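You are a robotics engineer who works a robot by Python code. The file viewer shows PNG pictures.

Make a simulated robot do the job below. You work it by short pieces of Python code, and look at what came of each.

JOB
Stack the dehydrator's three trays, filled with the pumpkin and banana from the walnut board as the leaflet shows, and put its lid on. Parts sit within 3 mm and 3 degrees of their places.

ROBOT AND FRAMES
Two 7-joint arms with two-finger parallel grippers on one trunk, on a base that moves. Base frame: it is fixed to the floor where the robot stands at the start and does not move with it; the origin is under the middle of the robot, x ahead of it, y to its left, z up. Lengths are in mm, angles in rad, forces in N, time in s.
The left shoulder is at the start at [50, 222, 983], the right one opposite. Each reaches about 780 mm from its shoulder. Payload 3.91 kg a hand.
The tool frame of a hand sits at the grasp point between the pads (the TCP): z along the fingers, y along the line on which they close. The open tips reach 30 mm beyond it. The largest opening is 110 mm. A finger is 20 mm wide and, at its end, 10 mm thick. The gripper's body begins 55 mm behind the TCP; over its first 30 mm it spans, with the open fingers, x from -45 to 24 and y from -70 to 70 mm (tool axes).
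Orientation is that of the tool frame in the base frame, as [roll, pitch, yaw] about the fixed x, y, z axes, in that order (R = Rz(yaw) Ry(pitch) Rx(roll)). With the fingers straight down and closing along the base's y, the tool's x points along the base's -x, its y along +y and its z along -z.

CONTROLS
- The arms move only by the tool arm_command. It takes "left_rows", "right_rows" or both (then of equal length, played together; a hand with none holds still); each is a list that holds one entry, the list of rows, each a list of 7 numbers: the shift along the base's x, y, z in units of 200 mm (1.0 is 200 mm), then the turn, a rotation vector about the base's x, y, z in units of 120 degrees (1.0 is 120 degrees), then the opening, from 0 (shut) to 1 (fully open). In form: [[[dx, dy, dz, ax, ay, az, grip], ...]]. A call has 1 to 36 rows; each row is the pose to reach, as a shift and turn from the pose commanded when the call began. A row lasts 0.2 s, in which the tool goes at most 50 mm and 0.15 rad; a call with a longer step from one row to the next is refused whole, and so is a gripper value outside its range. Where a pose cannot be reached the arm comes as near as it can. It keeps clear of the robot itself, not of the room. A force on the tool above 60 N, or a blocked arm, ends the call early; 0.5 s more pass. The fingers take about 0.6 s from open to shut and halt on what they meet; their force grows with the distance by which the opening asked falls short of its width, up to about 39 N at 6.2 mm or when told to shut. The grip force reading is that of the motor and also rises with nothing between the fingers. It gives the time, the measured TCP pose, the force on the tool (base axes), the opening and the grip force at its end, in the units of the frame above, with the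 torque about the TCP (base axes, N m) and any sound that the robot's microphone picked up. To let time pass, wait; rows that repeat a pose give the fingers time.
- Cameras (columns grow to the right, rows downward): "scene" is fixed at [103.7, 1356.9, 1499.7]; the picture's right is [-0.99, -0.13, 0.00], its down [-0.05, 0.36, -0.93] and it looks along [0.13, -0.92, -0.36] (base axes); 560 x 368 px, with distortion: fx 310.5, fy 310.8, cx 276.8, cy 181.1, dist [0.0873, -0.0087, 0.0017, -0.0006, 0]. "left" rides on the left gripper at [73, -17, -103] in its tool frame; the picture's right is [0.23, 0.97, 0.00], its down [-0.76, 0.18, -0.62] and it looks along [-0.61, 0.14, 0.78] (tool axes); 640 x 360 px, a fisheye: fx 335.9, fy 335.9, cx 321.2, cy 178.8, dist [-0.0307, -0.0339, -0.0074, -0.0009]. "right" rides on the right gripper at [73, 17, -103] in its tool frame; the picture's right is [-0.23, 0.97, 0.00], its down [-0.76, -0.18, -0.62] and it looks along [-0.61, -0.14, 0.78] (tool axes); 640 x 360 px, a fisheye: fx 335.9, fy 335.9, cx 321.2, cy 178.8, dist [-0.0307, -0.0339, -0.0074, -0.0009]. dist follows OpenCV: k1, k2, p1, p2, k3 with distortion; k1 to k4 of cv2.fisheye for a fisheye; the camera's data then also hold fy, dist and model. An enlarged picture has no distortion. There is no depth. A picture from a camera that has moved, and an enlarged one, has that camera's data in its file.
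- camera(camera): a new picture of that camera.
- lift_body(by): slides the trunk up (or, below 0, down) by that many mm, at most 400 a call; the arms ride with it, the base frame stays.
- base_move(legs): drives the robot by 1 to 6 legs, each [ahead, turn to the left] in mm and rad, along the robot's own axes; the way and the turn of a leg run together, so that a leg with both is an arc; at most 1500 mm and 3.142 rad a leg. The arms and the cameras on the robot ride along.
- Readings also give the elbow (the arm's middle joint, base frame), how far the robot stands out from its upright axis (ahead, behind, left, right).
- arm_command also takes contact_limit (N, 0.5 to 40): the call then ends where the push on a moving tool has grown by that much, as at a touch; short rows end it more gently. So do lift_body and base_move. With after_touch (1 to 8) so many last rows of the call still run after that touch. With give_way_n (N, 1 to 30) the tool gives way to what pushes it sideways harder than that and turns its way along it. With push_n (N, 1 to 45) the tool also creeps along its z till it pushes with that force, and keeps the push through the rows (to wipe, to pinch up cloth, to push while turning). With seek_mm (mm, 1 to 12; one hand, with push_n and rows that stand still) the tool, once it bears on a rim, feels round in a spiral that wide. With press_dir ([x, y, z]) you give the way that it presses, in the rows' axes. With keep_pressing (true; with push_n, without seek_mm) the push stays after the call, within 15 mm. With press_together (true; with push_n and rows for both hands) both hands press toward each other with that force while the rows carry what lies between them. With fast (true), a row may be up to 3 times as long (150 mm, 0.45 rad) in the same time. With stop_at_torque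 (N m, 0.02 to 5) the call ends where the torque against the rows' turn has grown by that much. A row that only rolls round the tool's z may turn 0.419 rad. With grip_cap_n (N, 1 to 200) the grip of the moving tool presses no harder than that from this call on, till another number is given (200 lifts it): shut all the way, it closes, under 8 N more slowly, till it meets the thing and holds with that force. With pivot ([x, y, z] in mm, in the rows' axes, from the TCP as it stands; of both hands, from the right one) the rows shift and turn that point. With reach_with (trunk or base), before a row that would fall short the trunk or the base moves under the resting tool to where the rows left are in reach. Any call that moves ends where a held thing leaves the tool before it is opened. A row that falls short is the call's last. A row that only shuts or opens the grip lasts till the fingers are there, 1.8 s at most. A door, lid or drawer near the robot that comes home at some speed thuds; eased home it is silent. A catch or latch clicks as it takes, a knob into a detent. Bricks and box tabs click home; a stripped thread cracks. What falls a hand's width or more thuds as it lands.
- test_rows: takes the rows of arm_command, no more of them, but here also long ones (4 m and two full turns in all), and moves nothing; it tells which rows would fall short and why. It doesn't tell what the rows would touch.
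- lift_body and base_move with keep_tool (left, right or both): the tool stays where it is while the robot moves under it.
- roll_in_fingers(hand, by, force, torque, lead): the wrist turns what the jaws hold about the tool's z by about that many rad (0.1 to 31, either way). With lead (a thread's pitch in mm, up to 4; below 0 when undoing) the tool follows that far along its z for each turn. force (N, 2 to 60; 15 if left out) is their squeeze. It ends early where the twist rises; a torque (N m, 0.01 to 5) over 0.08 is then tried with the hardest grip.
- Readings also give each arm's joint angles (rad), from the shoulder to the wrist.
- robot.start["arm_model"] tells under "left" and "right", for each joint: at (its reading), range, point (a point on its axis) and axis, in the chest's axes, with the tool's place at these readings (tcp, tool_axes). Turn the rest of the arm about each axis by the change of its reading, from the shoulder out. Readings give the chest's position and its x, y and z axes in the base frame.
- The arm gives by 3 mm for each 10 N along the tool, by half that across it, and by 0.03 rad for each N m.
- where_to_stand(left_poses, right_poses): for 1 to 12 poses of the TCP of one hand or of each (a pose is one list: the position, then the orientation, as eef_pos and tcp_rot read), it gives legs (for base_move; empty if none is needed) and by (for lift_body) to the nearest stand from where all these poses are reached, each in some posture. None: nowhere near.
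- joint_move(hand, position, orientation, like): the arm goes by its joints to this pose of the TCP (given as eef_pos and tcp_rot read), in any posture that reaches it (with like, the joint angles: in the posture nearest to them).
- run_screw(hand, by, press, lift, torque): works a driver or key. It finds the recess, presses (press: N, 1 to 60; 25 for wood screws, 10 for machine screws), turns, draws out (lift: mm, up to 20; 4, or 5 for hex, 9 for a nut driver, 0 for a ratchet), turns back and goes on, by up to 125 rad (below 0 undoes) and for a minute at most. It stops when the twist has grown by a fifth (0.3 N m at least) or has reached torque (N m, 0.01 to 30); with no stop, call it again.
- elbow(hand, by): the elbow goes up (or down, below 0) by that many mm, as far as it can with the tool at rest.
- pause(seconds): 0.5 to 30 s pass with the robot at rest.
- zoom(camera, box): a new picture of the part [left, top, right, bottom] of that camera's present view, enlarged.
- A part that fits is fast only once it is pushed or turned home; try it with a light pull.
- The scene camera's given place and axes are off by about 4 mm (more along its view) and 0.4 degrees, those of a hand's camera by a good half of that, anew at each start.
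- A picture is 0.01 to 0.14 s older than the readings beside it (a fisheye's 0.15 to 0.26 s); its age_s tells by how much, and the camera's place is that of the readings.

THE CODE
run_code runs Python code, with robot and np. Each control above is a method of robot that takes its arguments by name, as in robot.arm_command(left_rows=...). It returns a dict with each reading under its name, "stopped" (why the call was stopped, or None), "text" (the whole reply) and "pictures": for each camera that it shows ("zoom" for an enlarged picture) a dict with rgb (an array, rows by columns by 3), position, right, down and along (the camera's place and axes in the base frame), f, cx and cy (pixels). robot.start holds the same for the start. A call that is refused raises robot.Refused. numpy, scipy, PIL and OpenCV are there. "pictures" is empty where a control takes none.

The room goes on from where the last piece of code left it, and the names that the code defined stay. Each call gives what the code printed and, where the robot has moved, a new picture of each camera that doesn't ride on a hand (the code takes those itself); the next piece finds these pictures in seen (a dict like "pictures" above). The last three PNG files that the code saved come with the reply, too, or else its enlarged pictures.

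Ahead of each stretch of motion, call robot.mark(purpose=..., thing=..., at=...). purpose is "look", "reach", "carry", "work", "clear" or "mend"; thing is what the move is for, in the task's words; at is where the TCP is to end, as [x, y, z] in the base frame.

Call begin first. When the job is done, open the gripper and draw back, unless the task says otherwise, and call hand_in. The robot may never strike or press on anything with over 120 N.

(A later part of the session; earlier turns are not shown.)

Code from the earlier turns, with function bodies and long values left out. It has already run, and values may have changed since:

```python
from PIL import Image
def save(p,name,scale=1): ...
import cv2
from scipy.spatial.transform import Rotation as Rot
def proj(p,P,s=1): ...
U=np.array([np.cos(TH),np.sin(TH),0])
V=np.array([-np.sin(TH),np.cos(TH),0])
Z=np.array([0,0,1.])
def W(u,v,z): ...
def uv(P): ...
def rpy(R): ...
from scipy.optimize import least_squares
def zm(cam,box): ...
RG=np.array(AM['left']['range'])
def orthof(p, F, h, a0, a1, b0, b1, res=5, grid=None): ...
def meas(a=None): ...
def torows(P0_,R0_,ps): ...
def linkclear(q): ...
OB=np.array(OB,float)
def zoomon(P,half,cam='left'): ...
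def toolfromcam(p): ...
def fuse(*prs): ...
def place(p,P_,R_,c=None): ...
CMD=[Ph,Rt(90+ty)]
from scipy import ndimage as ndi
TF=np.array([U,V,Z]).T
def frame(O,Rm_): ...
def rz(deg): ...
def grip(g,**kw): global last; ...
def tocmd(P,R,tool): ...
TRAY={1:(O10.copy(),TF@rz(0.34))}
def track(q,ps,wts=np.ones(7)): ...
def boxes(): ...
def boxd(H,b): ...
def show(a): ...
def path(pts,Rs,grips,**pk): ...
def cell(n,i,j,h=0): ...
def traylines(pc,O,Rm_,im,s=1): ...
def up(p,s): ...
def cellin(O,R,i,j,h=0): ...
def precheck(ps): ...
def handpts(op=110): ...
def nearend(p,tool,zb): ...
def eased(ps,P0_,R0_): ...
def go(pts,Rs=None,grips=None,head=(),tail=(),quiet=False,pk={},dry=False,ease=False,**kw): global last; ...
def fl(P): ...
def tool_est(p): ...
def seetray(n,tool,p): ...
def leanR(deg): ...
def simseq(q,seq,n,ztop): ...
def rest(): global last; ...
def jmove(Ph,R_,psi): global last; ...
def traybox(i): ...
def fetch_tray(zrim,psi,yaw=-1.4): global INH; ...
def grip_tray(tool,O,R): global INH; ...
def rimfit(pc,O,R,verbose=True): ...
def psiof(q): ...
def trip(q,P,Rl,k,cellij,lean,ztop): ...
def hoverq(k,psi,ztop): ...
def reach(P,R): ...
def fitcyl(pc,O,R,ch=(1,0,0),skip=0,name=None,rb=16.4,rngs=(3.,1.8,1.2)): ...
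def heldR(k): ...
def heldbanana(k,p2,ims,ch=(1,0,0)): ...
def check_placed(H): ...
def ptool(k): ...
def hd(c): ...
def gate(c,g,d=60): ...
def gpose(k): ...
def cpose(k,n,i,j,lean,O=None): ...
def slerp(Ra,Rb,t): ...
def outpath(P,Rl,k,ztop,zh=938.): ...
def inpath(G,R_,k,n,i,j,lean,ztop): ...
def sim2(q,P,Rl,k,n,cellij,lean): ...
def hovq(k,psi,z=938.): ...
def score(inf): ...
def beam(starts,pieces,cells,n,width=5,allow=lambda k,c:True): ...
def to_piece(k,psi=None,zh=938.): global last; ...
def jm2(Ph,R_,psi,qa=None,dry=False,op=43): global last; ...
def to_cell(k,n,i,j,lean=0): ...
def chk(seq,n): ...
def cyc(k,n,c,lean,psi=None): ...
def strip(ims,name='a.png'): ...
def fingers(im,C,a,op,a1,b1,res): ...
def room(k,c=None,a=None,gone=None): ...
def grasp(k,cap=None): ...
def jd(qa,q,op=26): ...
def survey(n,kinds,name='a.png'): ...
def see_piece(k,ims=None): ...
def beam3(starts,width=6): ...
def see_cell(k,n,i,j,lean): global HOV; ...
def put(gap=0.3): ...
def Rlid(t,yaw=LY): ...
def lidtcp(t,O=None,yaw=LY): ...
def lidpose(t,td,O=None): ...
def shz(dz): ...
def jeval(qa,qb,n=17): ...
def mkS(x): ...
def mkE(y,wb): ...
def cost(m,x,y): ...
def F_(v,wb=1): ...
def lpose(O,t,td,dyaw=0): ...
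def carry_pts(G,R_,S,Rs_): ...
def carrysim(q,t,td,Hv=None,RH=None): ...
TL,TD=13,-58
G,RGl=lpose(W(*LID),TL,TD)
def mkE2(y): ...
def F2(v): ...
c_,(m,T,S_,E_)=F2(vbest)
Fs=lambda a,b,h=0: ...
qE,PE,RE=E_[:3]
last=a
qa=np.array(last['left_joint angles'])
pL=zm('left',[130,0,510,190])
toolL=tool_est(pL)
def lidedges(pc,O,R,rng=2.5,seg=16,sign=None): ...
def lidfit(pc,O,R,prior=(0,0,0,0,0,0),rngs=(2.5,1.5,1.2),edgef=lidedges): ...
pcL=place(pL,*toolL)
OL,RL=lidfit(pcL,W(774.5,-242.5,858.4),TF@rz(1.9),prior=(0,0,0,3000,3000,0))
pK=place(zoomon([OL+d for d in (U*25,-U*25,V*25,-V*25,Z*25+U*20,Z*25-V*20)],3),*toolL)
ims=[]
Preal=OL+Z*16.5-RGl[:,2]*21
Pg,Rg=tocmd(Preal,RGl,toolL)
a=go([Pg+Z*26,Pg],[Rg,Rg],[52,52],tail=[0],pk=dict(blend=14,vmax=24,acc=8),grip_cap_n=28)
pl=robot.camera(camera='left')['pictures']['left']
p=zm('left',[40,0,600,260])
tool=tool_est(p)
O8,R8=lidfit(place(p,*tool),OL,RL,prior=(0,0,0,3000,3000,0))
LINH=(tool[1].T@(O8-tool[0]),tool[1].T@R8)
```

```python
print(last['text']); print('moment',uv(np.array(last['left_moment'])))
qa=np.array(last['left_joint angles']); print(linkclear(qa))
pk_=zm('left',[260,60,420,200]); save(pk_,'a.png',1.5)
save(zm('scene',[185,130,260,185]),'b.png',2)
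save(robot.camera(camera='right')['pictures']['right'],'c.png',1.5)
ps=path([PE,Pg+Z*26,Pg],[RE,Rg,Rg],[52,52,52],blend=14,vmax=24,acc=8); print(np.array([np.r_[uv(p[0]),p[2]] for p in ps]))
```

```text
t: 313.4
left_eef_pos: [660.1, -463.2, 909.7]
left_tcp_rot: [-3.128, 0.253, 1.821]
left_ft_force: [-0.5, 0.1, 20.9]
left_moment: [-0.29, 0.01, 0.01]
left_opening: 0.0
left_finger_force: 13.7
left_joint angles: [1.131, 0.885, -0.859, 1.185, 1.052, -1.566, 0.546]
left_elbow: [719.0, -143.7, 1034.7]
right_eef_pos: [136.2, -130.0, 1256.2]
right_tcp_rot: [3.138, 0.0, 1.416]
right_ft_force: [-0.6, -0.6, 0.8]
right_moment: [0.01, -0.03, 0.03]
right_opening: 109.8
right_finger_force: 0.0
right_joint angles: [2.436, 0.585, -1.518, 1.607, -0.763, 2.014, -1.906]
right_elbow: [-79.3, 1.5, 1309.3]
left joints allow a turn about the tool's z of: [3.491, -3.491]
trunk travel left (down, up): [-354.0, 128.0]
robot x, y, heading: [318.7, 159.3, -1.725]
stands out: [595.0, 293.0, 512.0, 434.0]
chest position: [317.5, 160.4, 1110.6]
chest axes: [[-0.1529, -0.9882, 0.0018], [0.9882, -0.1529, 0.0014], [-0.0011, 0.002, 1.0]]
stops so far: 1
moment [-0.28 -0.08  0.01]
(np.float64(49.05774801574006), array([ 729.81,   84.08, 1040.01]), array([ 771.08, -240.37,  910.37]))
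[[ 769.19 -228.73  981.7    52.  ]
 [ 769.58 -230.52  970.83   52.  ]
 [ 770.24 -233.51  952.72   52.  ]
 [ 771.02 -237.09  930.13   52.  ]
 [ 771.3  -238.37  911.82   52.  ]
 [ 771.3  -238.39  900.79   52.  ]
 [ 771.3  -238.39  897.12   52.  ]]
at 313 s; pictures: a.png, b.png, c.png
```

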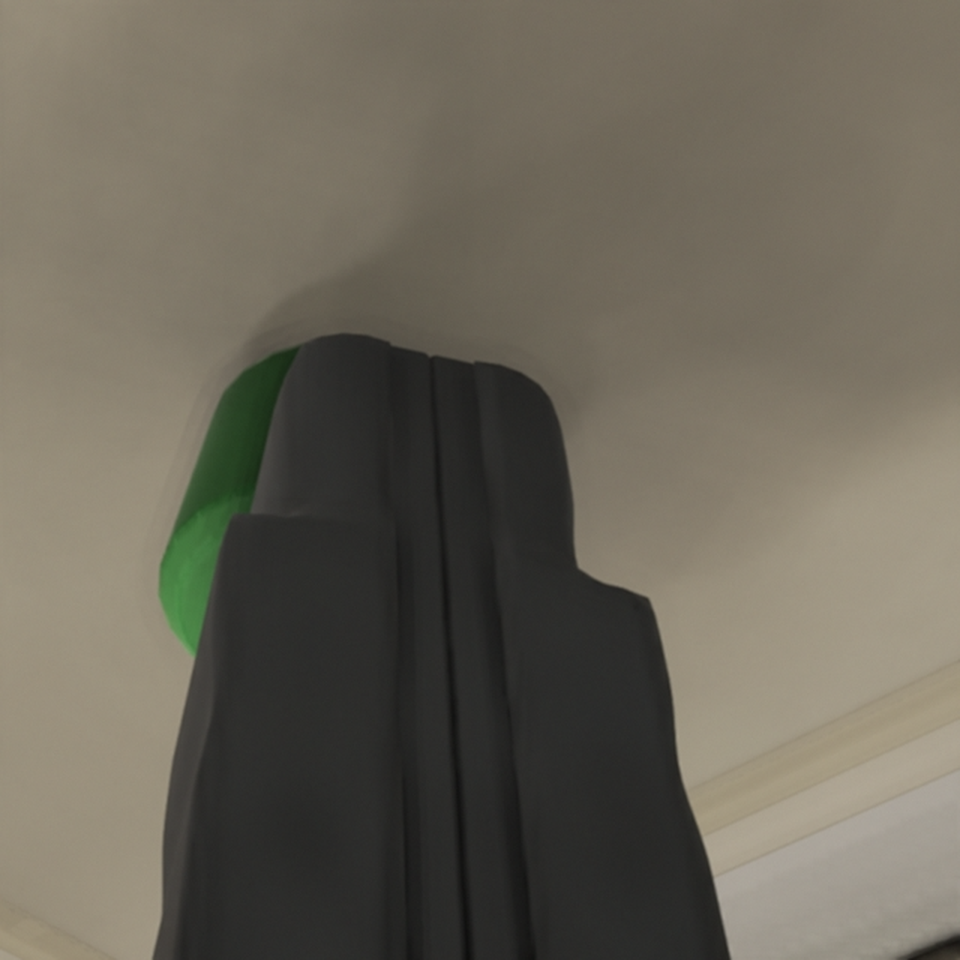

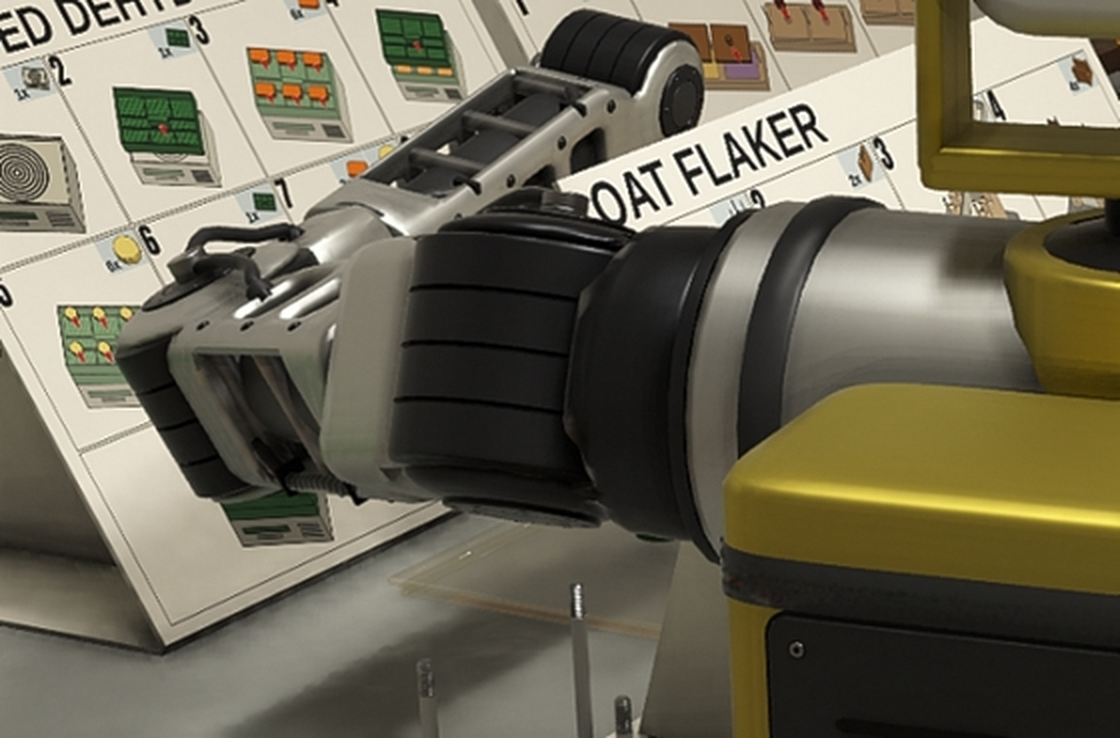

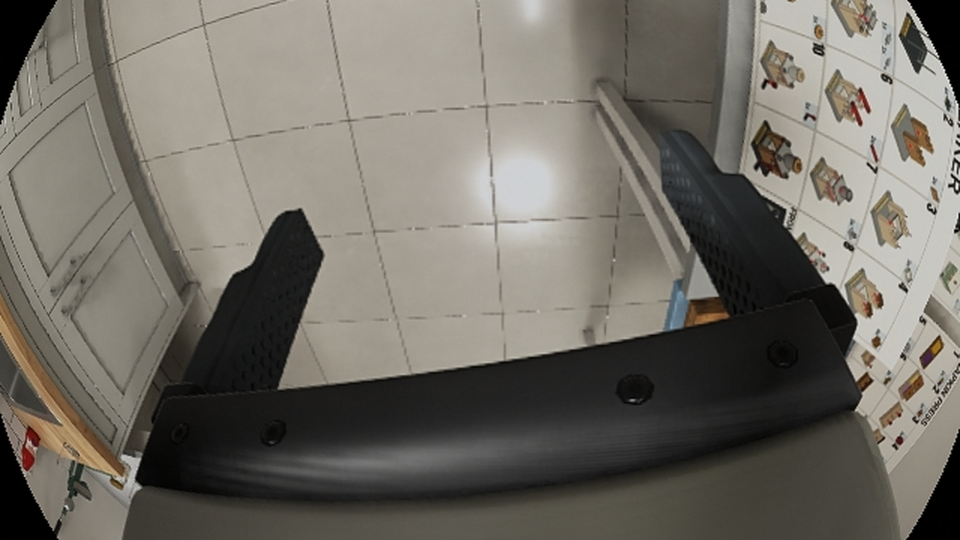

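```python
p=zm('left',[40,0,600,260]); tl=fuse(toolfromcam(p),meas()); pc=place(p,*tl); print(uv(tl[0]))
Image.fromarray(orthof(pc,frame(W(0,0,859.4),TF),0,680,880,-385,-130,4.5,grid=10)).save('a.png')
print(np.round(np.array(torows(PE,RE,[(p_[0],p_[1],p_[2]) for p_ in ps]+[(ps[-1][0],ps[-1][1],0)])),3))
```

```text
[ 770.68 -239.17  909.23]
[[-0.   -0.   -0.02  0.   -0.    0.    0.47]
 [-0.   -0.01 -0.07  0.   -0.    0.    0.47]
 [-0.   -0.03 -0.16  0.   -0.    0.    0.47]
 [-0.   -0.05 -0.28  0.   -0.    0.    0.47]
 [-0.01 -0.05 -0.37  0.   -0.    0.    0.47]
 [-0.01 -0.05 -0.42  0.   -0.    0.    0.47]
 [-0.01 -0.05 -0.44  0.   -0.    0.    0.47]
 [-0.01 -0.05 -0.44  0.   -0.    0.    0.  ]]
at 313 s; pictures: a.png
```

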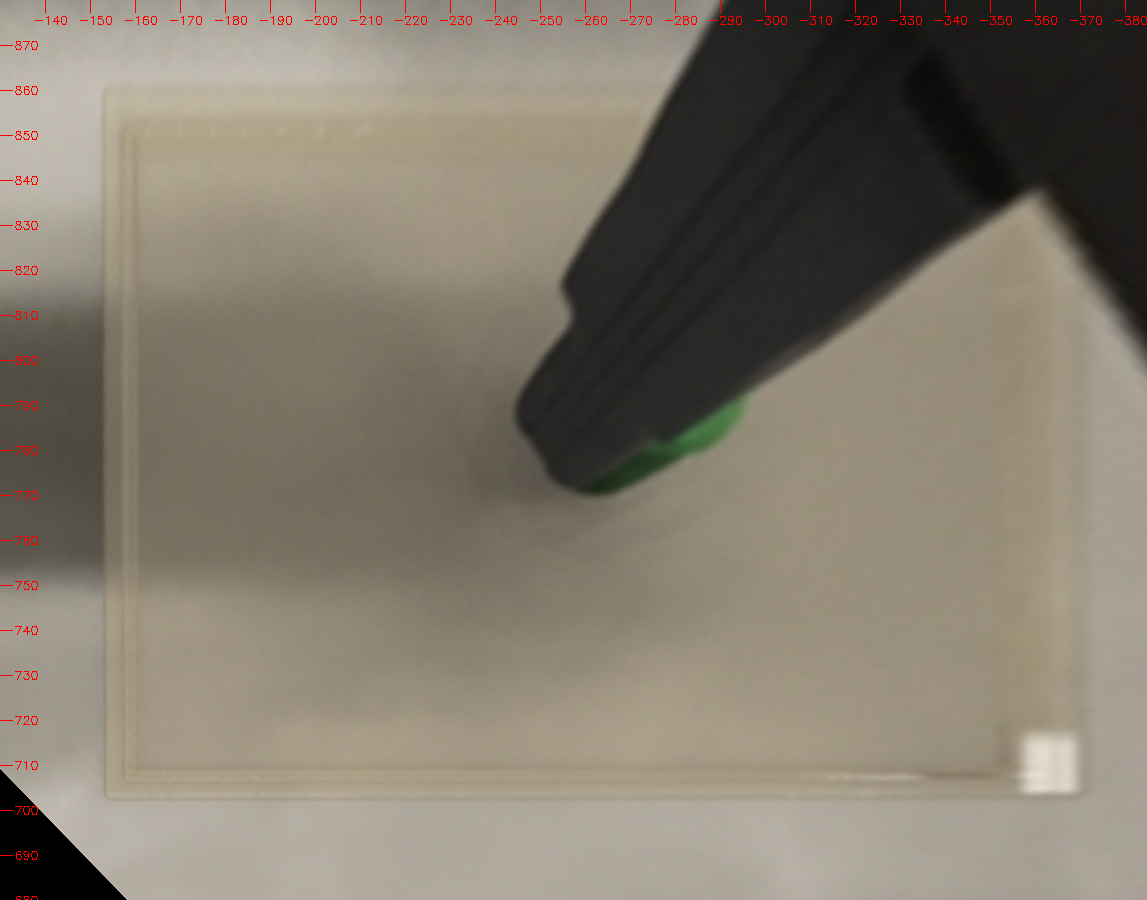

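```python
LID=np.array([781.6,-262.3,858.4]); qa=np.array(last['left_joint angles'])
for t in (13,15,17):
    G,R_=lpose(W(*LID),t,-60); Hv=G+Z*34
    q1=track(qa,[(CMD[0]+Z*26,CMD[1]),(Hv,R_)])[-1]; print(t,q1,carrysim(q1,t,-60,Hv,R_)[1])
TL,TD=15,-60; G,RGl=lpose(W(*LID),TL,TD); Hv=G+Z*34
robot.mark(purpose='mend',thing='lid',at=fl(G))
a=go([CMD[0]+Z*28,Hv],[CMD[1],RGl],[0,52],tail=[52],pk=dict(blend=3,vmax=14,acc=8)); assert not a['stopped']
rest()
pL=zm('left',[60,0,580,230]); toolL=tool_est(pL); print('tool-cmd',uv(toolL[0]-CMD[0])); pcL=place(pL,*toolL)
OL,RL=lidfit(pcL,W(*LID),TF@rz(0.1),prior=(0,0,0,3000,3000,0)); lidfit(pcL,OL,RL)
Image.fromarray(orthof(pcL,frame(OL,RL),0,-95,95,-125,125,4.5,grid=10)).save('b.png'); save(robot.camera(camera='left')['pictures']['left'],'a.png',2)
```

```text
13 [ 1.24  0.8  -0.88  1.01  1.03 -1.61  0.43] {'m': 0.14, 'j': 2, 'clear': 40, 'elz': 1041, 'step': 0.12}
15 [ 1.22  0.83 -0.87  1.07  1.03 -1.58  0.45] {'m': 0.12, 'j': 2, 'clear': 46, 'elz': 1038, 'step': 0.12}
17 [ 1.19  0.85 -0.87  1.12  1.02 -1.56  0.48] {'m': 0.1, 'j': 2, 'clear': 48, 'elz': 1036, 'step': 0.12}
  rows 7 j6 margin 0.39 links 45 hand leaflet 87
t=315.1 stop=None tcp=[ 779.67 -256.96  929.9 ] yaw=-59.87 lean=[  7.18 -12.67] F=[ 0.54  0.59 -0.2 ] open=52.2 gf=0.1 q=[ 1.22  0.82 -0.87  1.06  1.03 -1.59  0.45] el=[ 722.   64. 1050.] cz=1110.1
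tool-cmd [ 0.56  0.42 -0.57]
  lid O=[ 782.85 -261.32  858.86] rot=[ 0.   -0.    0.22] n=29/31 rms=0.09 sides [10, 11, 3, 5]
  lid O=[ 782.83 -261.41  858.85] rot=[ 0.03 -0.01  0.25] n=29/31 rms=0.07 sides [10, 11, 3, 5]
at 316 s; pictures: scene, b.png, a.png
```

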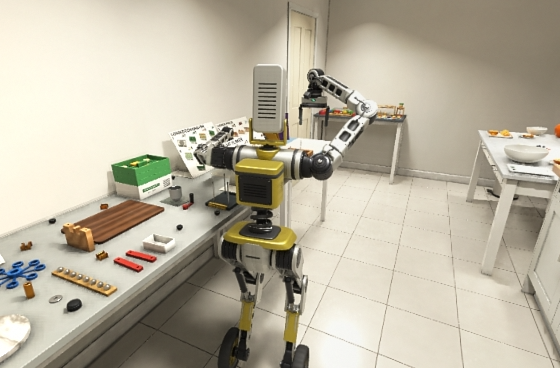

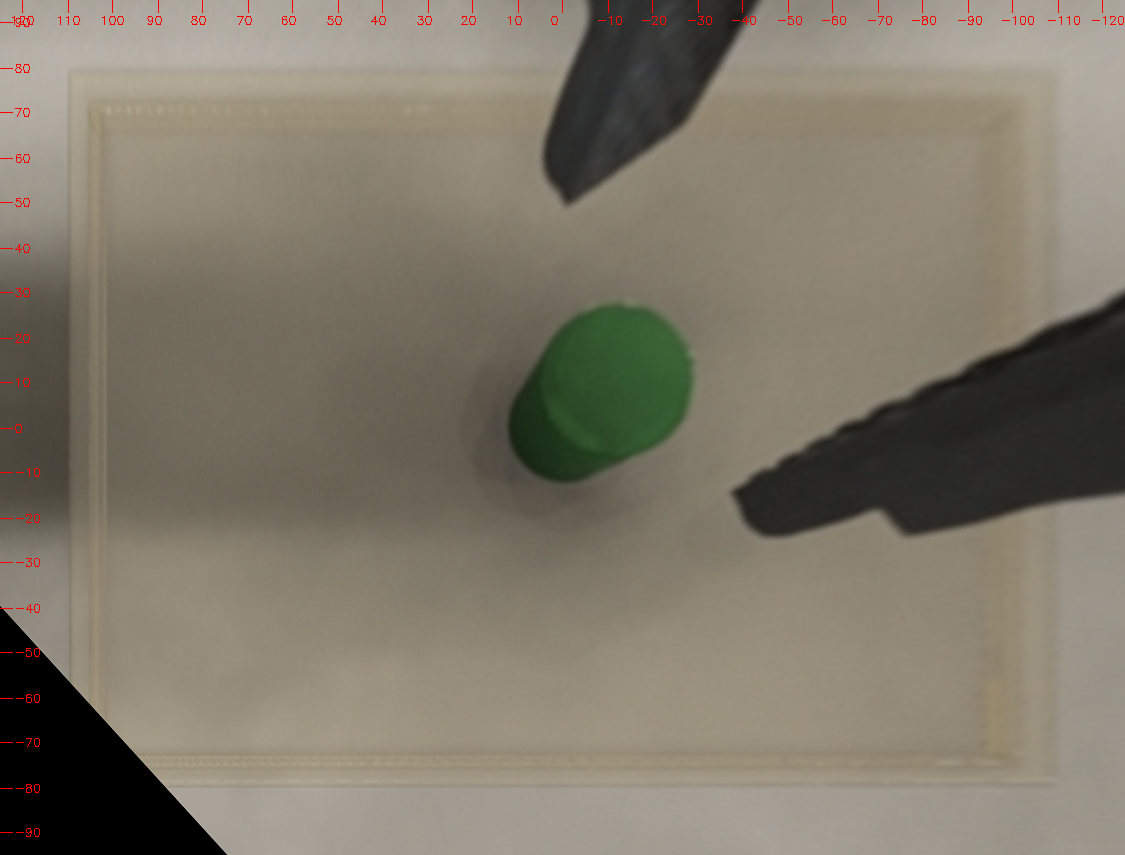

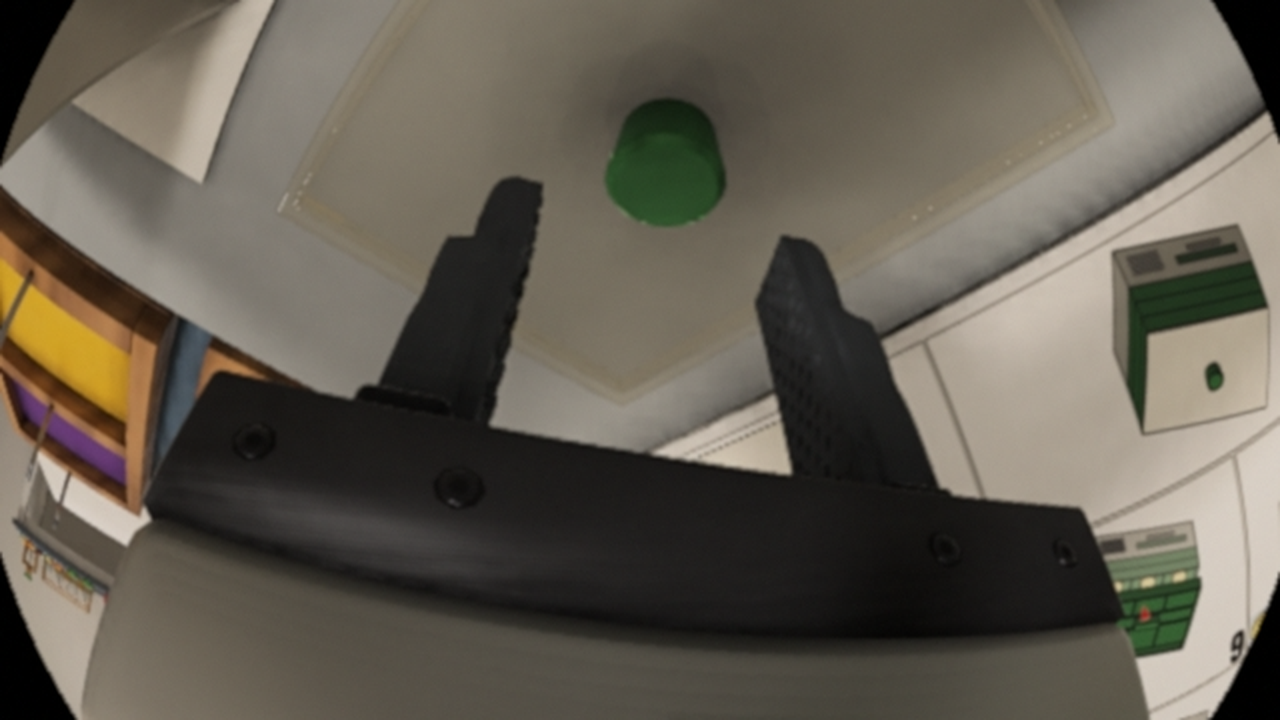

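```python
Preal=OL+Z*15.5-RGl[:,2]*20.7; Pg,Rg=tocmd(Preal,RGl,toolL); print(uv(Pg),'tip over plate',(Preal+RGl[:,2]*30-OL)[2])
a=go([Pg],[Rg],[52],pk=dict(vmax=8,acc=4),contact_limit=4)
print(a['left_moment'])
p=zm('left',[60,0,580,230]); tool=fuse(toolfromcam(p),meas()); O8,R8=lidfit(place(p,*tool),OL,RL,prior=(0,0,0,3000,3000,0)); print(tool[1].T@(O8-tool[0]),'expected',RGl.T@(OL-Preal))
save(zm('left',[240,50,430,210]),'a.png',1.5); save(zm('scene',[185,130,260,185]),'b.png',2)
```

```text
[ 779.61 -257.1   894.92] tip over plate 6.516889815511718
  rows 7 j6 margin 0.43 links 45 hand leaflet 72
t=317.5 stop=None tcp=[ 777.83 -257.76  894.2 ] yaw=-59.93 lean=[  7.9  -12.89] F=[-0.16  0.16  0.5 ] open=52.2 gf=0.1 q=[ 1.15  0.82 -0.87  1.06  1.01 -1.51  0.46] el=[ 717.   70. 1035.] cz=1110.1
[0.0, 0.0, 0.0]
  lid O=[ 781.98 -261.84  857.74] rot=[ 0.   -0.    0.29] n=23/25 rms=0.09 sides [7, 10, 3, 3]
[ 4.83 -0.06 36.54] expected [ 4.01  0.   35.67]
at 318 s; pictures: scene, a.png, b.png
```

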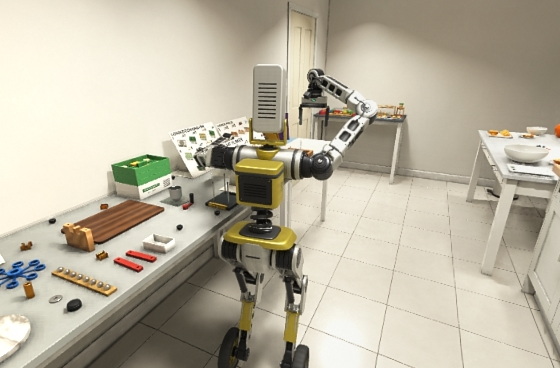

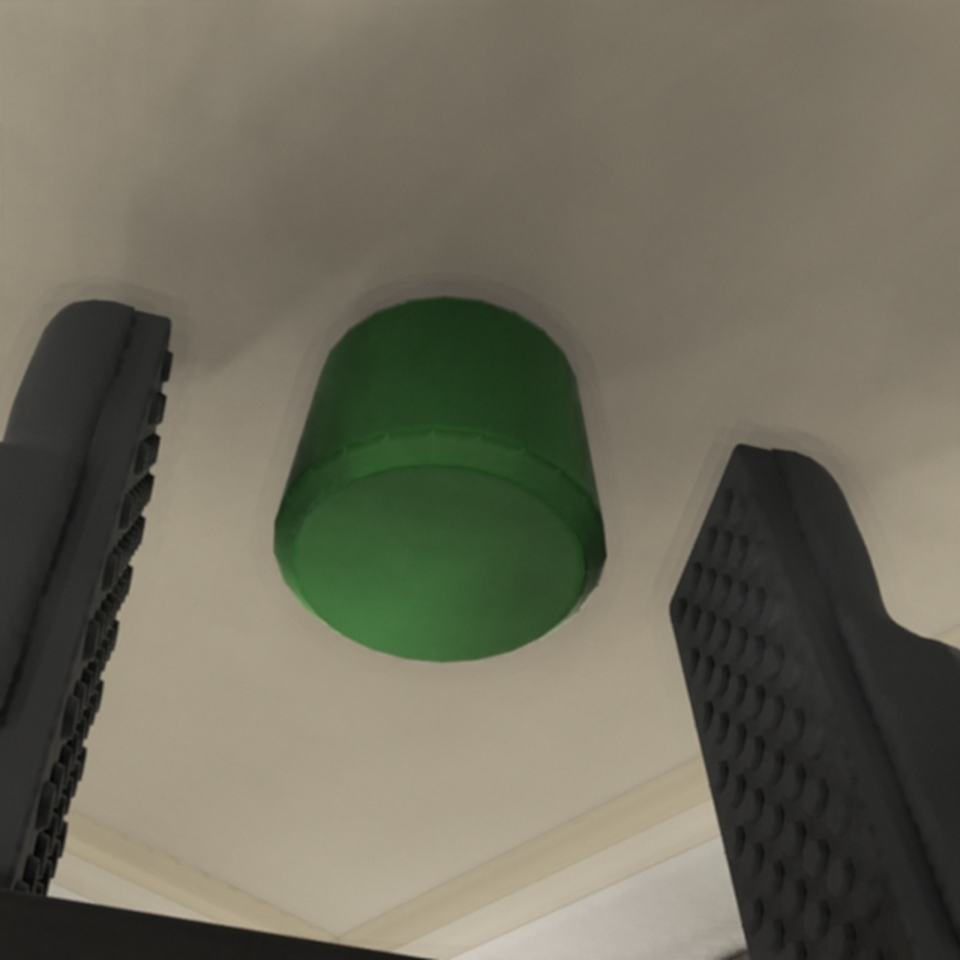

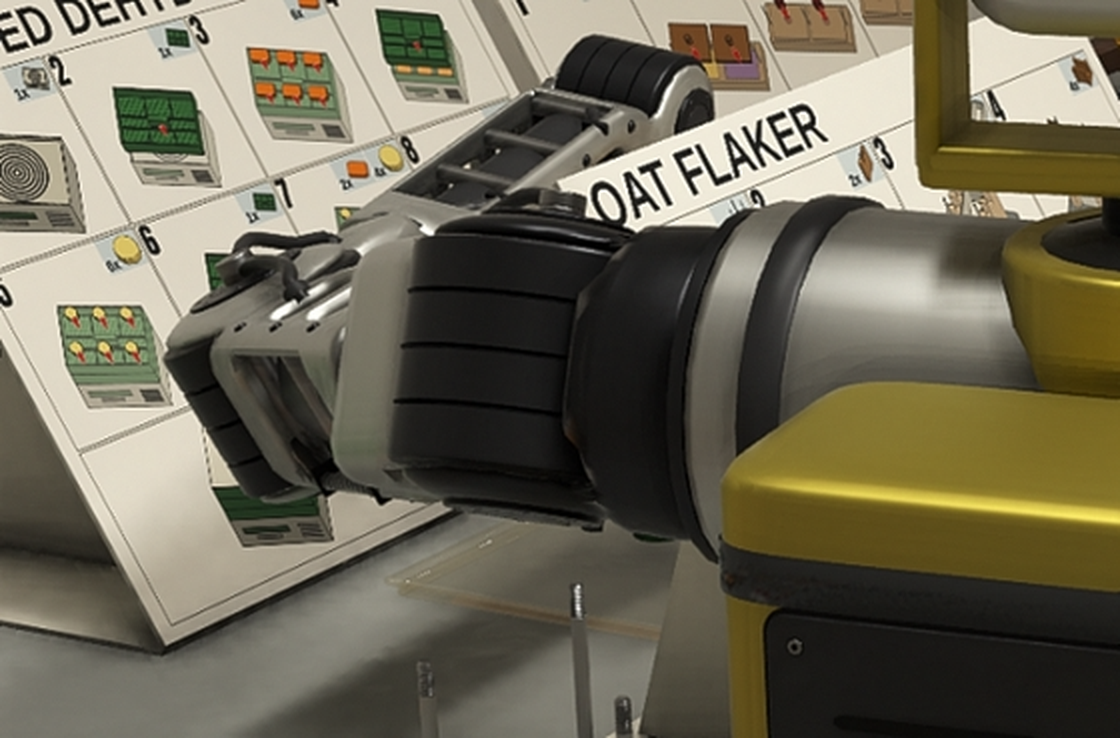

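```python
a=grip(0,grip_cap_n=7); print(a['left_moment'])
p=zm('left',[60,0,580,230]); tool=fuse(toolfromcam(p),meas()); O8,R8=lidfit(place(p,*tool),O8,R8,prior=(0,0,0,3000,3000,0)); print(tool[1].T@(O8-tool[0]))
save(zm('left',[240,50,430,210]),'a.png',1.5)
```

```text
t=319.5 stop=None tcp=[ 777.9  -257.63  894.2 ] yaw=-59.93 lean=[  7.9  -12.89] F=[ 0.49  1.1  -0.8 ] open=29.4 gf=7.7 q=[ 1.15  0.82 -0.87  1.06  1.01 -1.51  0.46] el=[ 717.   70. 1035.] cz=1110.1
[-0.01, -0.03, 0.01]
  lid O=[ 781.81 -261.9   858.84] rot=[ 0.   -0.    0.27] n=25/26 rms=0.10 sides [7, 10, 3, 5]
[ 4.49 -0.32 35.5 ]
at 320 s; pictures: scene, a.png
```

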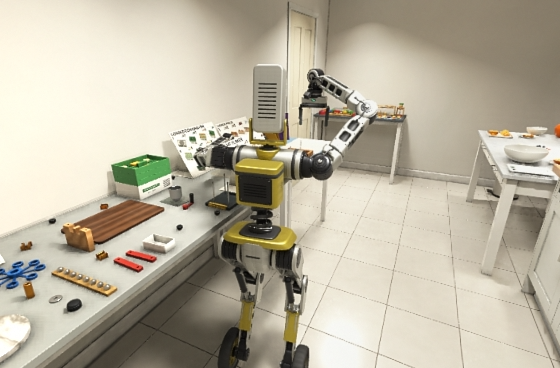

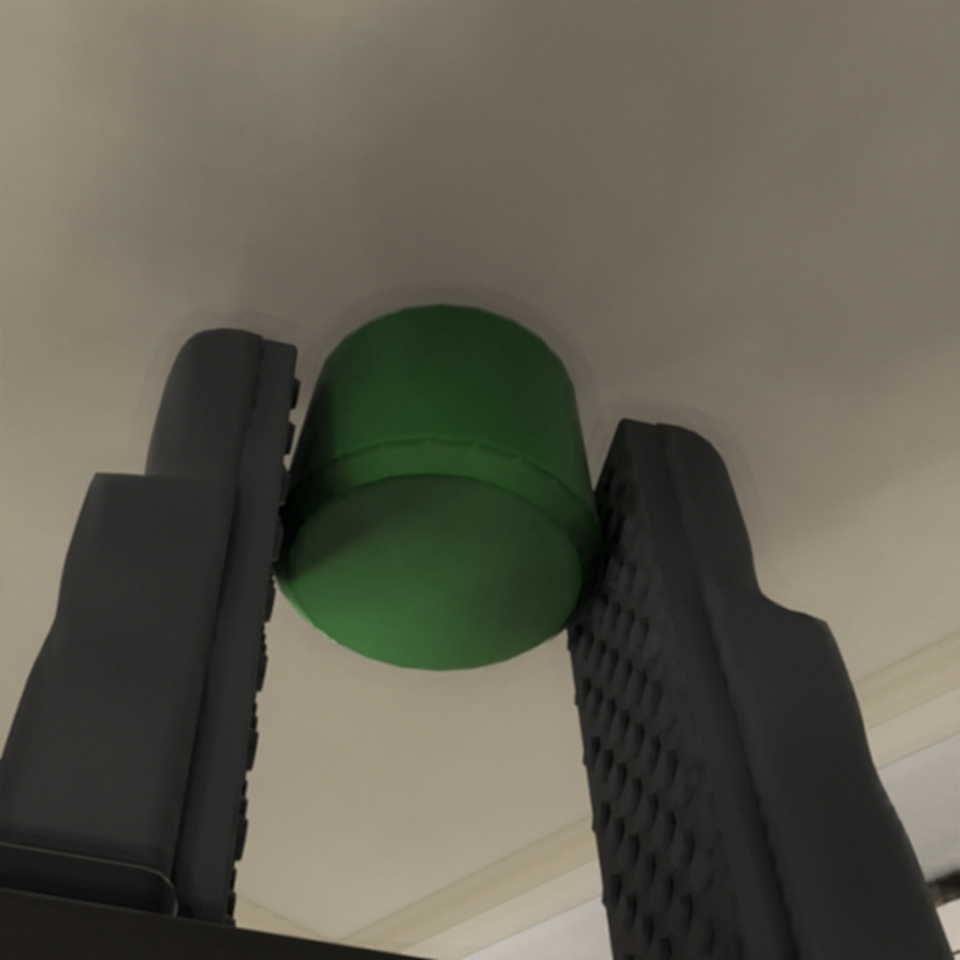

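```python
S,Rs_=lpose(W(1001.6,213.6,1020.3),TL,TD,-0.5)
robot.mark(purpose='carry',thing='lid',at=fl(S))
a=go([CMD[0]+Z*18],pk=dict(vmax=8,acc=5),grip_cap_n=11); assert not a['stopped']
rest(); show(last); print(last['left_moment'])
p=zm('left',[60,0,580,230]); tool=tool_est(p); O8,R8=lidfit(place(p,*tool),tool[0]+tool[1]@np.array([4.5,-0.3,35.5]),RL); LINH=(tool[1].T@(O8-tool[0]),tool[1].T@R8); print(LINH[0])
save(zm('left',[240,50,430,210]),'a.png',1.5); Image.fromarray(orthof(place(p,*tool),frame(O8,R8),0,-95,95,-125,125,4.5,grid=10)).save('b.png')
```

```text
rows 4 j6 margin 0.46 links 48 hand leaflet 80
t=320.6 stop=None tcp=[ 778.54 -257.01  912.9 ] yaw=-60.04 lean=[  7.8  -12.89] F=[ 0.06 -0.19 -2.5 ] open=29.4 gf=7.5 q=[ 1.18  0.83 -0.86  1.07  1.01 -1.55  0.46] el=[ 721.   64. 1043.] cz=1110.1
t=321.1 stop=None tcp=[ 778.6  -256.88  912.6 ] yaw=-60.04 lean=[  7.84 -12.74] F=[ 0.12 -0.7  -2.1 ] open=29.4 gf=8.3 q=[ 1.18  0.83 -0.86  1.07  1.01 -1.55  0.46] el=[ 721.   64. 1043.] cz=1110.1
[-0.02, -0.01, -0.01]
  lid O=[ 781.63 -261.4   877.24] rot=[0.23 0.3  0.19] n=23/23 rms=0.14 sides [5, 10, 3, 5]
[ 4.29 -0.41 35.48]
at 321 s; pictures: scene, a.png, b.png
```

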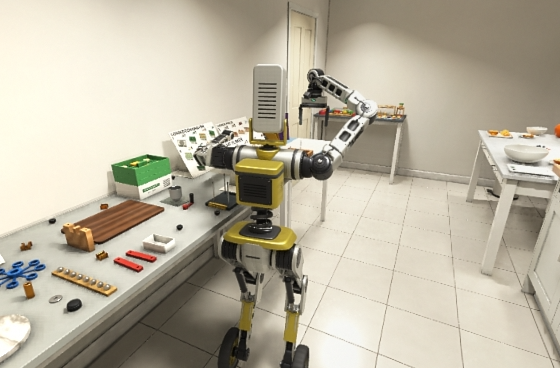

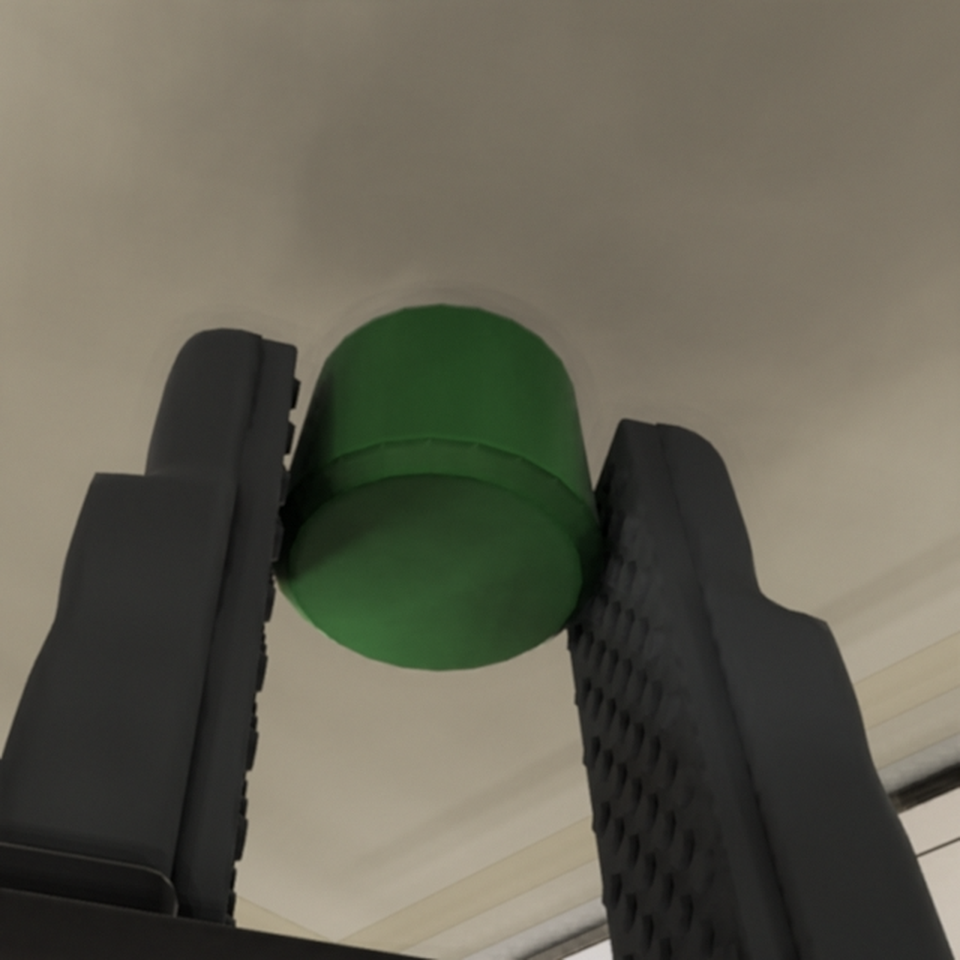

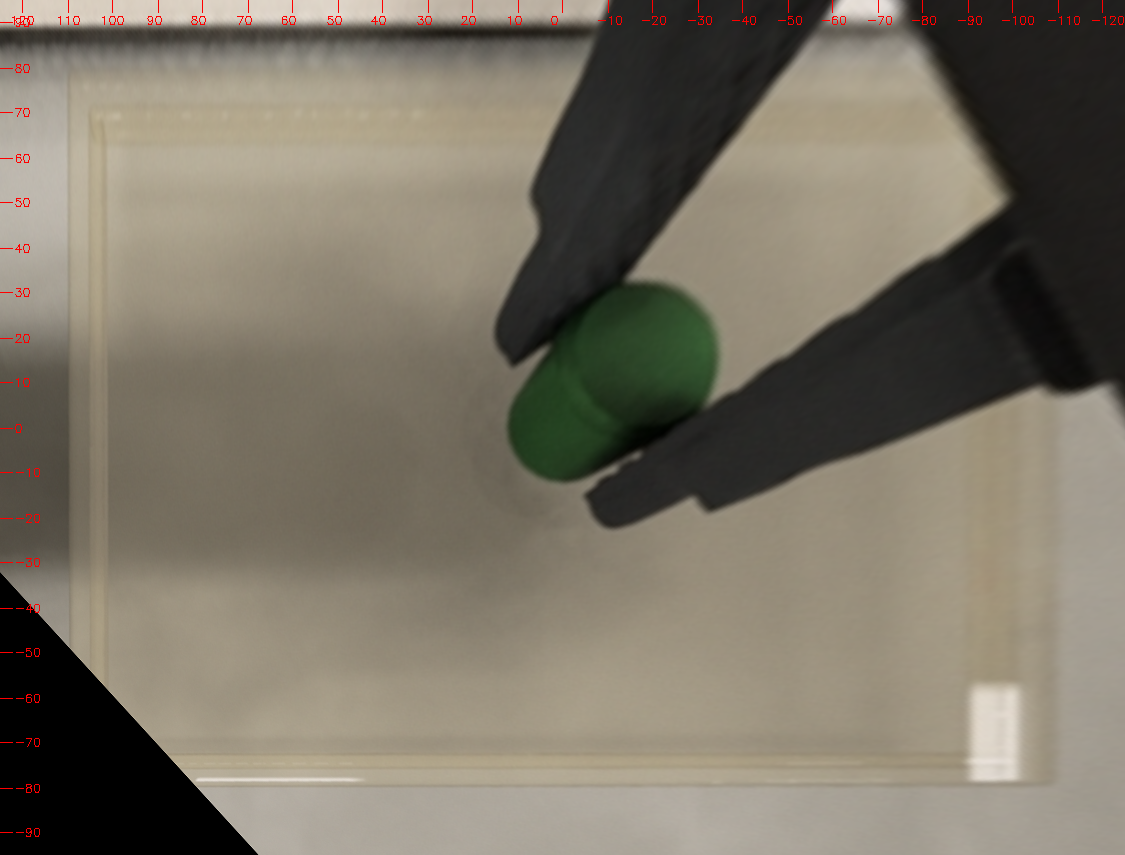

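```python
Rl_goal=TRAY[3][1]; Ol_goal=TRAY[3][0]+Z*4.1
Rs_=Rl_goal@LINH[1].T; S=Ol_goal-Rs_@LINH[0]; s=uv(S); c0=uv(CMD[0]); print(s)
pts=[W(c0[0],c0[1]+4,950),W(795,-20,1045),W(835,120,s[2]+38),S+Z*25]; Rs=[CMD[1],slerp(CMD[1],Rs_,.5),Rs_,Rs_]; pk=dict(blend=[22,90,70],vmax=30,acc=6)
ps=path([CMD[0]]+pts,[CMD[1]]+Rs,[0]*5,**pk)
edge=np.array([[a_,b_,h_] for a_ in np.linspace(-80,80,9) for b_ in np.linspace(-110,110,12) for h_ in (0,-11)])
d1=d2=1e9
for P_,R_,g_ in ps:
    Lp=uv(P_+R_@LINH[0]+edge@(R_@LINH[1]).T); d1=min(d1,boxd(Lp,boxes()['stack'])); d2=min(d2,np.linalg.norm(Lp[:,None]-OB[None],axis=2).min())
print(len(ps),'lid-stack',d1,'lid-leaflets',d2)
Q=track(last['left_joint angles'],[(p_[0],p_[1]) for p_ in ps]); print(np.minimum(Q-RG[:,0],RG[:,1]-Q).min(0),Q[-1]); print(np.round([linkclear(q)[1] for q in Q[::4]]))
assert d1>15 and d2>20
a=go(pts,Rs,pk=pk,ease=True); assert not a['stopped']
rest(); show(last)
save(robot.camera(camera='left')['pictures']['left'],'a.png',2); save(zm('scene',[108,132,182,196]),'b.png',2)
```

```text
[ 999.07  218.32 1055.64]
26 lid-stack 17.900000000000205 lid-leaflets 33.679770500651045
[1.75 0.35 1.59 0.57 1.   0.27 2.39] [ 1.14  2.09 -0.96  1.15  1.79 -1.62 -0.48]
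[[ 720.   68. 1044.]
 [ 744.  101. 1058.]
 [ 778.  205. 1088.]
 [ 762.  326. 1163.]
 [ 711.  410. 1189.]
 [ 710.  414. 1183.]
 [ 727.  391. 1179.]]
  rows 28 j6 margin 0.27 links 48 hand wall 62
t=326.8 stop=None tcp=[ 999.46  219.12 1081.4 ] yaw=-60.50 lean=[  7.6  -13.13] F=[-0.77 -0.56 -1.7 ] open=29.4 gf=8.0 q=[ 1.18  2.06 -0.95  1.14  1.75 -1.65 -0.48] el=[ 731.  391. 1172.] cz=1112.7
t=327.3 stop=None tcp=[ 999.37  219.09 1081.3 ] yaw=-60.50 lean=[  7.6  -13.13] F=[-0.01 -0.63 -1.7 ] open=29.4 gf=8.0 q=[ 1.18  2.06 -0.95  1.14  1.75 -1.65 -0.48] el=[ 731.  391. 1172.] cz=1112.7
at 327 s; pictures: scene, a.png, b.png
```

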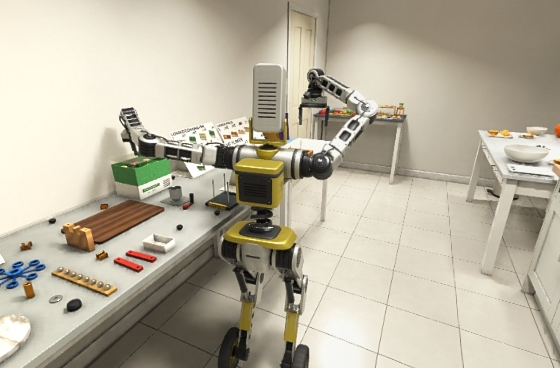

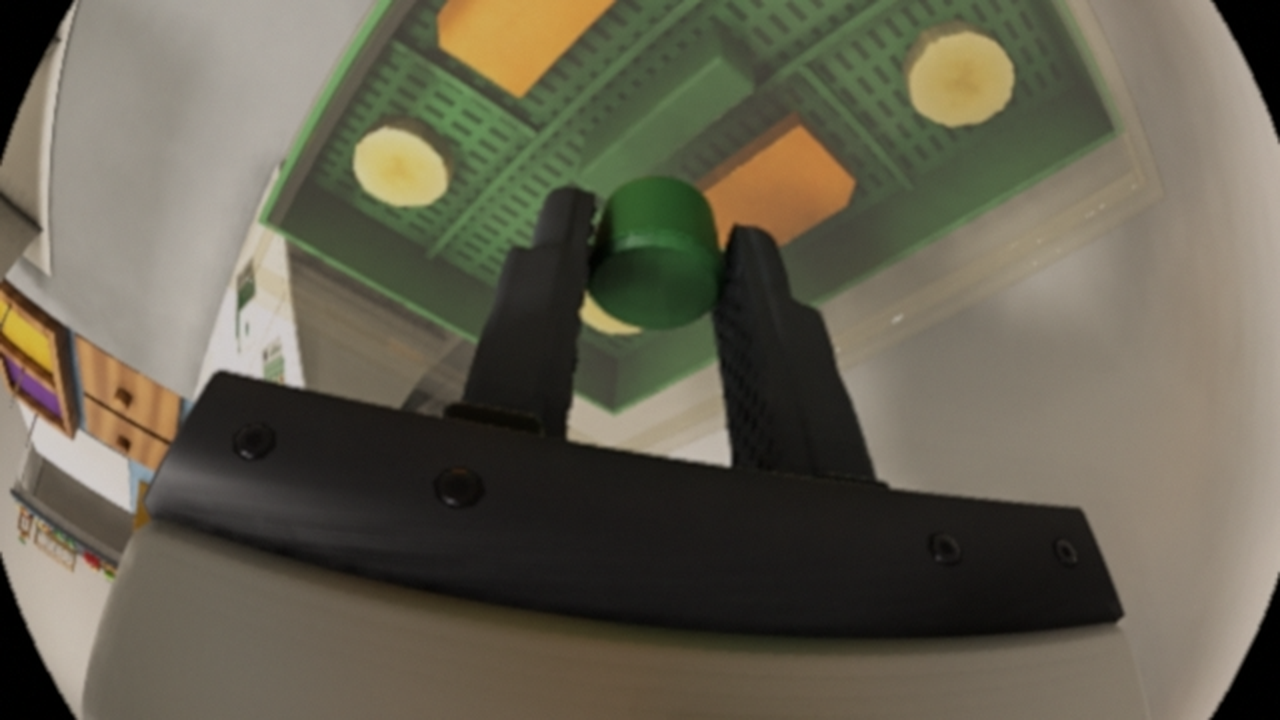

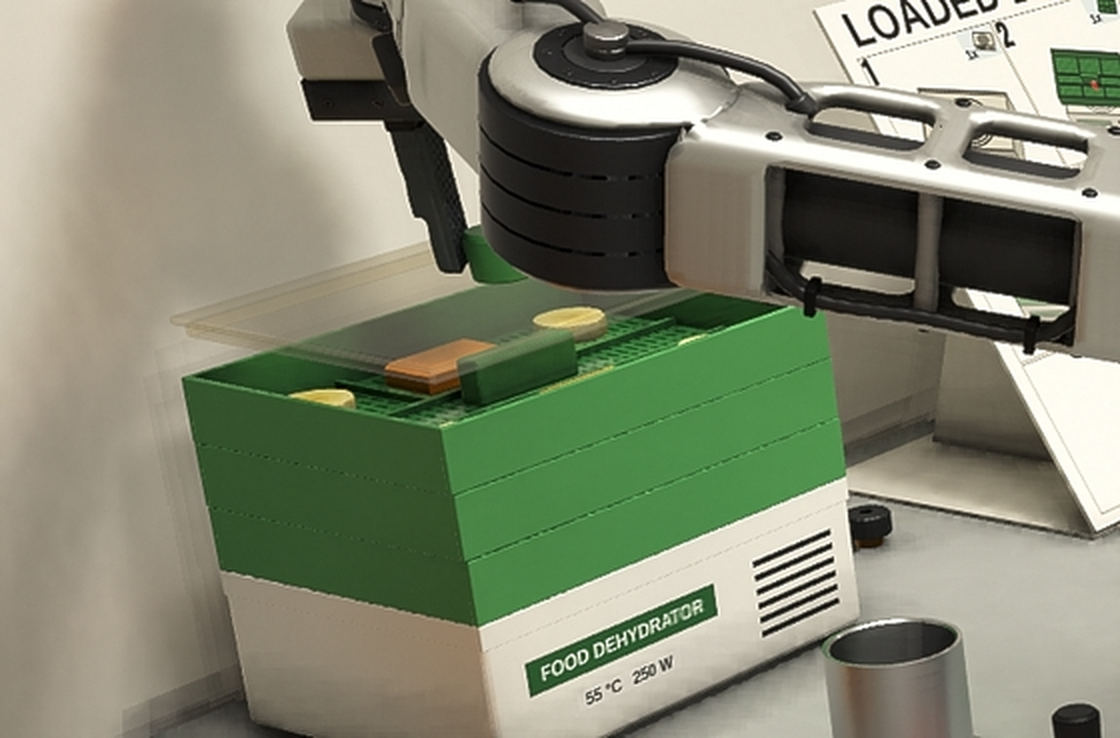

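```python
def rimedges(pc,O,R,rng=2.5,seg=16):
    rgb=np.asarray(pc['rgb']).astype(np.float32); Hh,Wd=rgb.shape[:2]; out=[]; ds=np.arange(-rng-1,rng+1.01,0.1)
    for n_,half,L in (((1,0),80,110),((-1,0),80,110),((0,1),110,80),((0,-1),110,80)):
        n_=np.array(n_,float); t_=np.array([-n_[1],n_[0]])
        for s in np.arange(-L+seg/2+2,L-seg/2-1,seg):
            ss=s+np.linspace(-seg/2,seg/2,33); X=(n_*half+t_*ss[:,None])[:,None]+n_*ds[None,:,None]; P=O+X@R[:,:2].T
            if ((P-pc['position'])@pc['along']).min()<10: continue
            q=proj(pc,P.reshape(-1,3)).reshape(33,len(ds),2).astype(np.float32)
            if q.min()<1 or q[...,0].max()>Wd-2 or q[...,1].max()>Hh-2: continue
            pr=cv2.remap(rgb,q[...,0],q[...,1],cv2.INTER_LINEAR)
            if pr.sum(2).min()<150: continue
            pr=pr.mean(0); g=-ndi.gaussian_filter1d(pr[:,1]-pr[:,0],3,order=1); g[:10]=0; g[-10:]=0
            k=g.argmax(); out.append((n_*half+t_*s,n_,ds[k],g[k]))
    return out
p=zm('left',[60,0,580,230]); tool=tool_est(p); pc=place(p,*tool); print('tool-cmd',uv(tool[0]-CMD[0]))
print('lid'); Ol,Rl=lidfit(pc,tool[0]+tool[1]@LINH[0],tool[1]@LINH[1],rngs=(2.2,1.5,1.2)); print(tool[1].T@(Ol-tool[0]),LINH[0],np.degrees(Rot.from_matrix(LINH[1].T@tool[1].T@Rl).as_rotvec()))
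print('tray rim'); Ot,Rtr=lidfit(pc,*TRAY[3],edgef=rimedges); Ot2,Rt2=lidfit(pc,*TRAY[3],edgef=rimedges,prior=(0,0,0,3000,3000,0))
try:
    q_=dict(p); rgb=np.asarray(p['rgb']).astype(np.float32); q_['rgb']=np.clip((rgb-np.array([48,42,34]))*1.5,0,255).astype(np.uint8); Os,Rs2=seetray(3,tool,q_)
except Exception as e: print('slots',repr(e))
i1=orthof(pc,frame(Ol,Rl),0,-92,92,-122,122,2.9); i2=orthof(pc,frame(Ot,Rtr),0,-92,92,-122,122,2.9)
for im in (i1,i2):
    for a_ in (-80,80):
        for b_ in np.arange(-110,111,20): cv2.circle(im,(int((122-b_)*2.9),int((92-a_)*2.9)),1,(255,0,0),-1)
    for b_ in (-110,110):
        for a_ in np.arange(-80,81,20): cv2.circle(im,(int((122-b_)*2.9),int((92-a_)*2.9)),1,(255,0,0),-1)
Image.fromarray(np.concatenate([i1,i2],1)).save('a.png'); save(zm('left',[240,50,430,210]),'b.png',1.5)
```

```text
tool-cmd [ 0.54  0.2  -0.28]
lid
  lid O=[1003.51  212.31 1049.33] rot=[0.51 3.71 0.52] n=19/20 rms=0.22 sides [5, 7, 6, 1]
[ 1.17  0.16 31.86] [ 4.29 -0.41 35.48] [0.47 3.54 0.81]
tray rim
  lid O=[1000.74  214.31 1017.73] rot=[ 0.13  0.39 -0.3 ] n=30/31 rms=0.10 sides [8, 11, 7, 4]
  lid O=[1000.65  214.35 1017.54] rot=[-0.    0.   -0.26] n=28/31 rms=0.13 sides [5, 11, 7, 5]
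  tray n=92 rms=0.27px O=[1001.18  214.26 1016.56] rot(deg u,v,z)=[ 0.04  0.15 -0.3 ]
at 327 s; pictures: a.png, b.png
```

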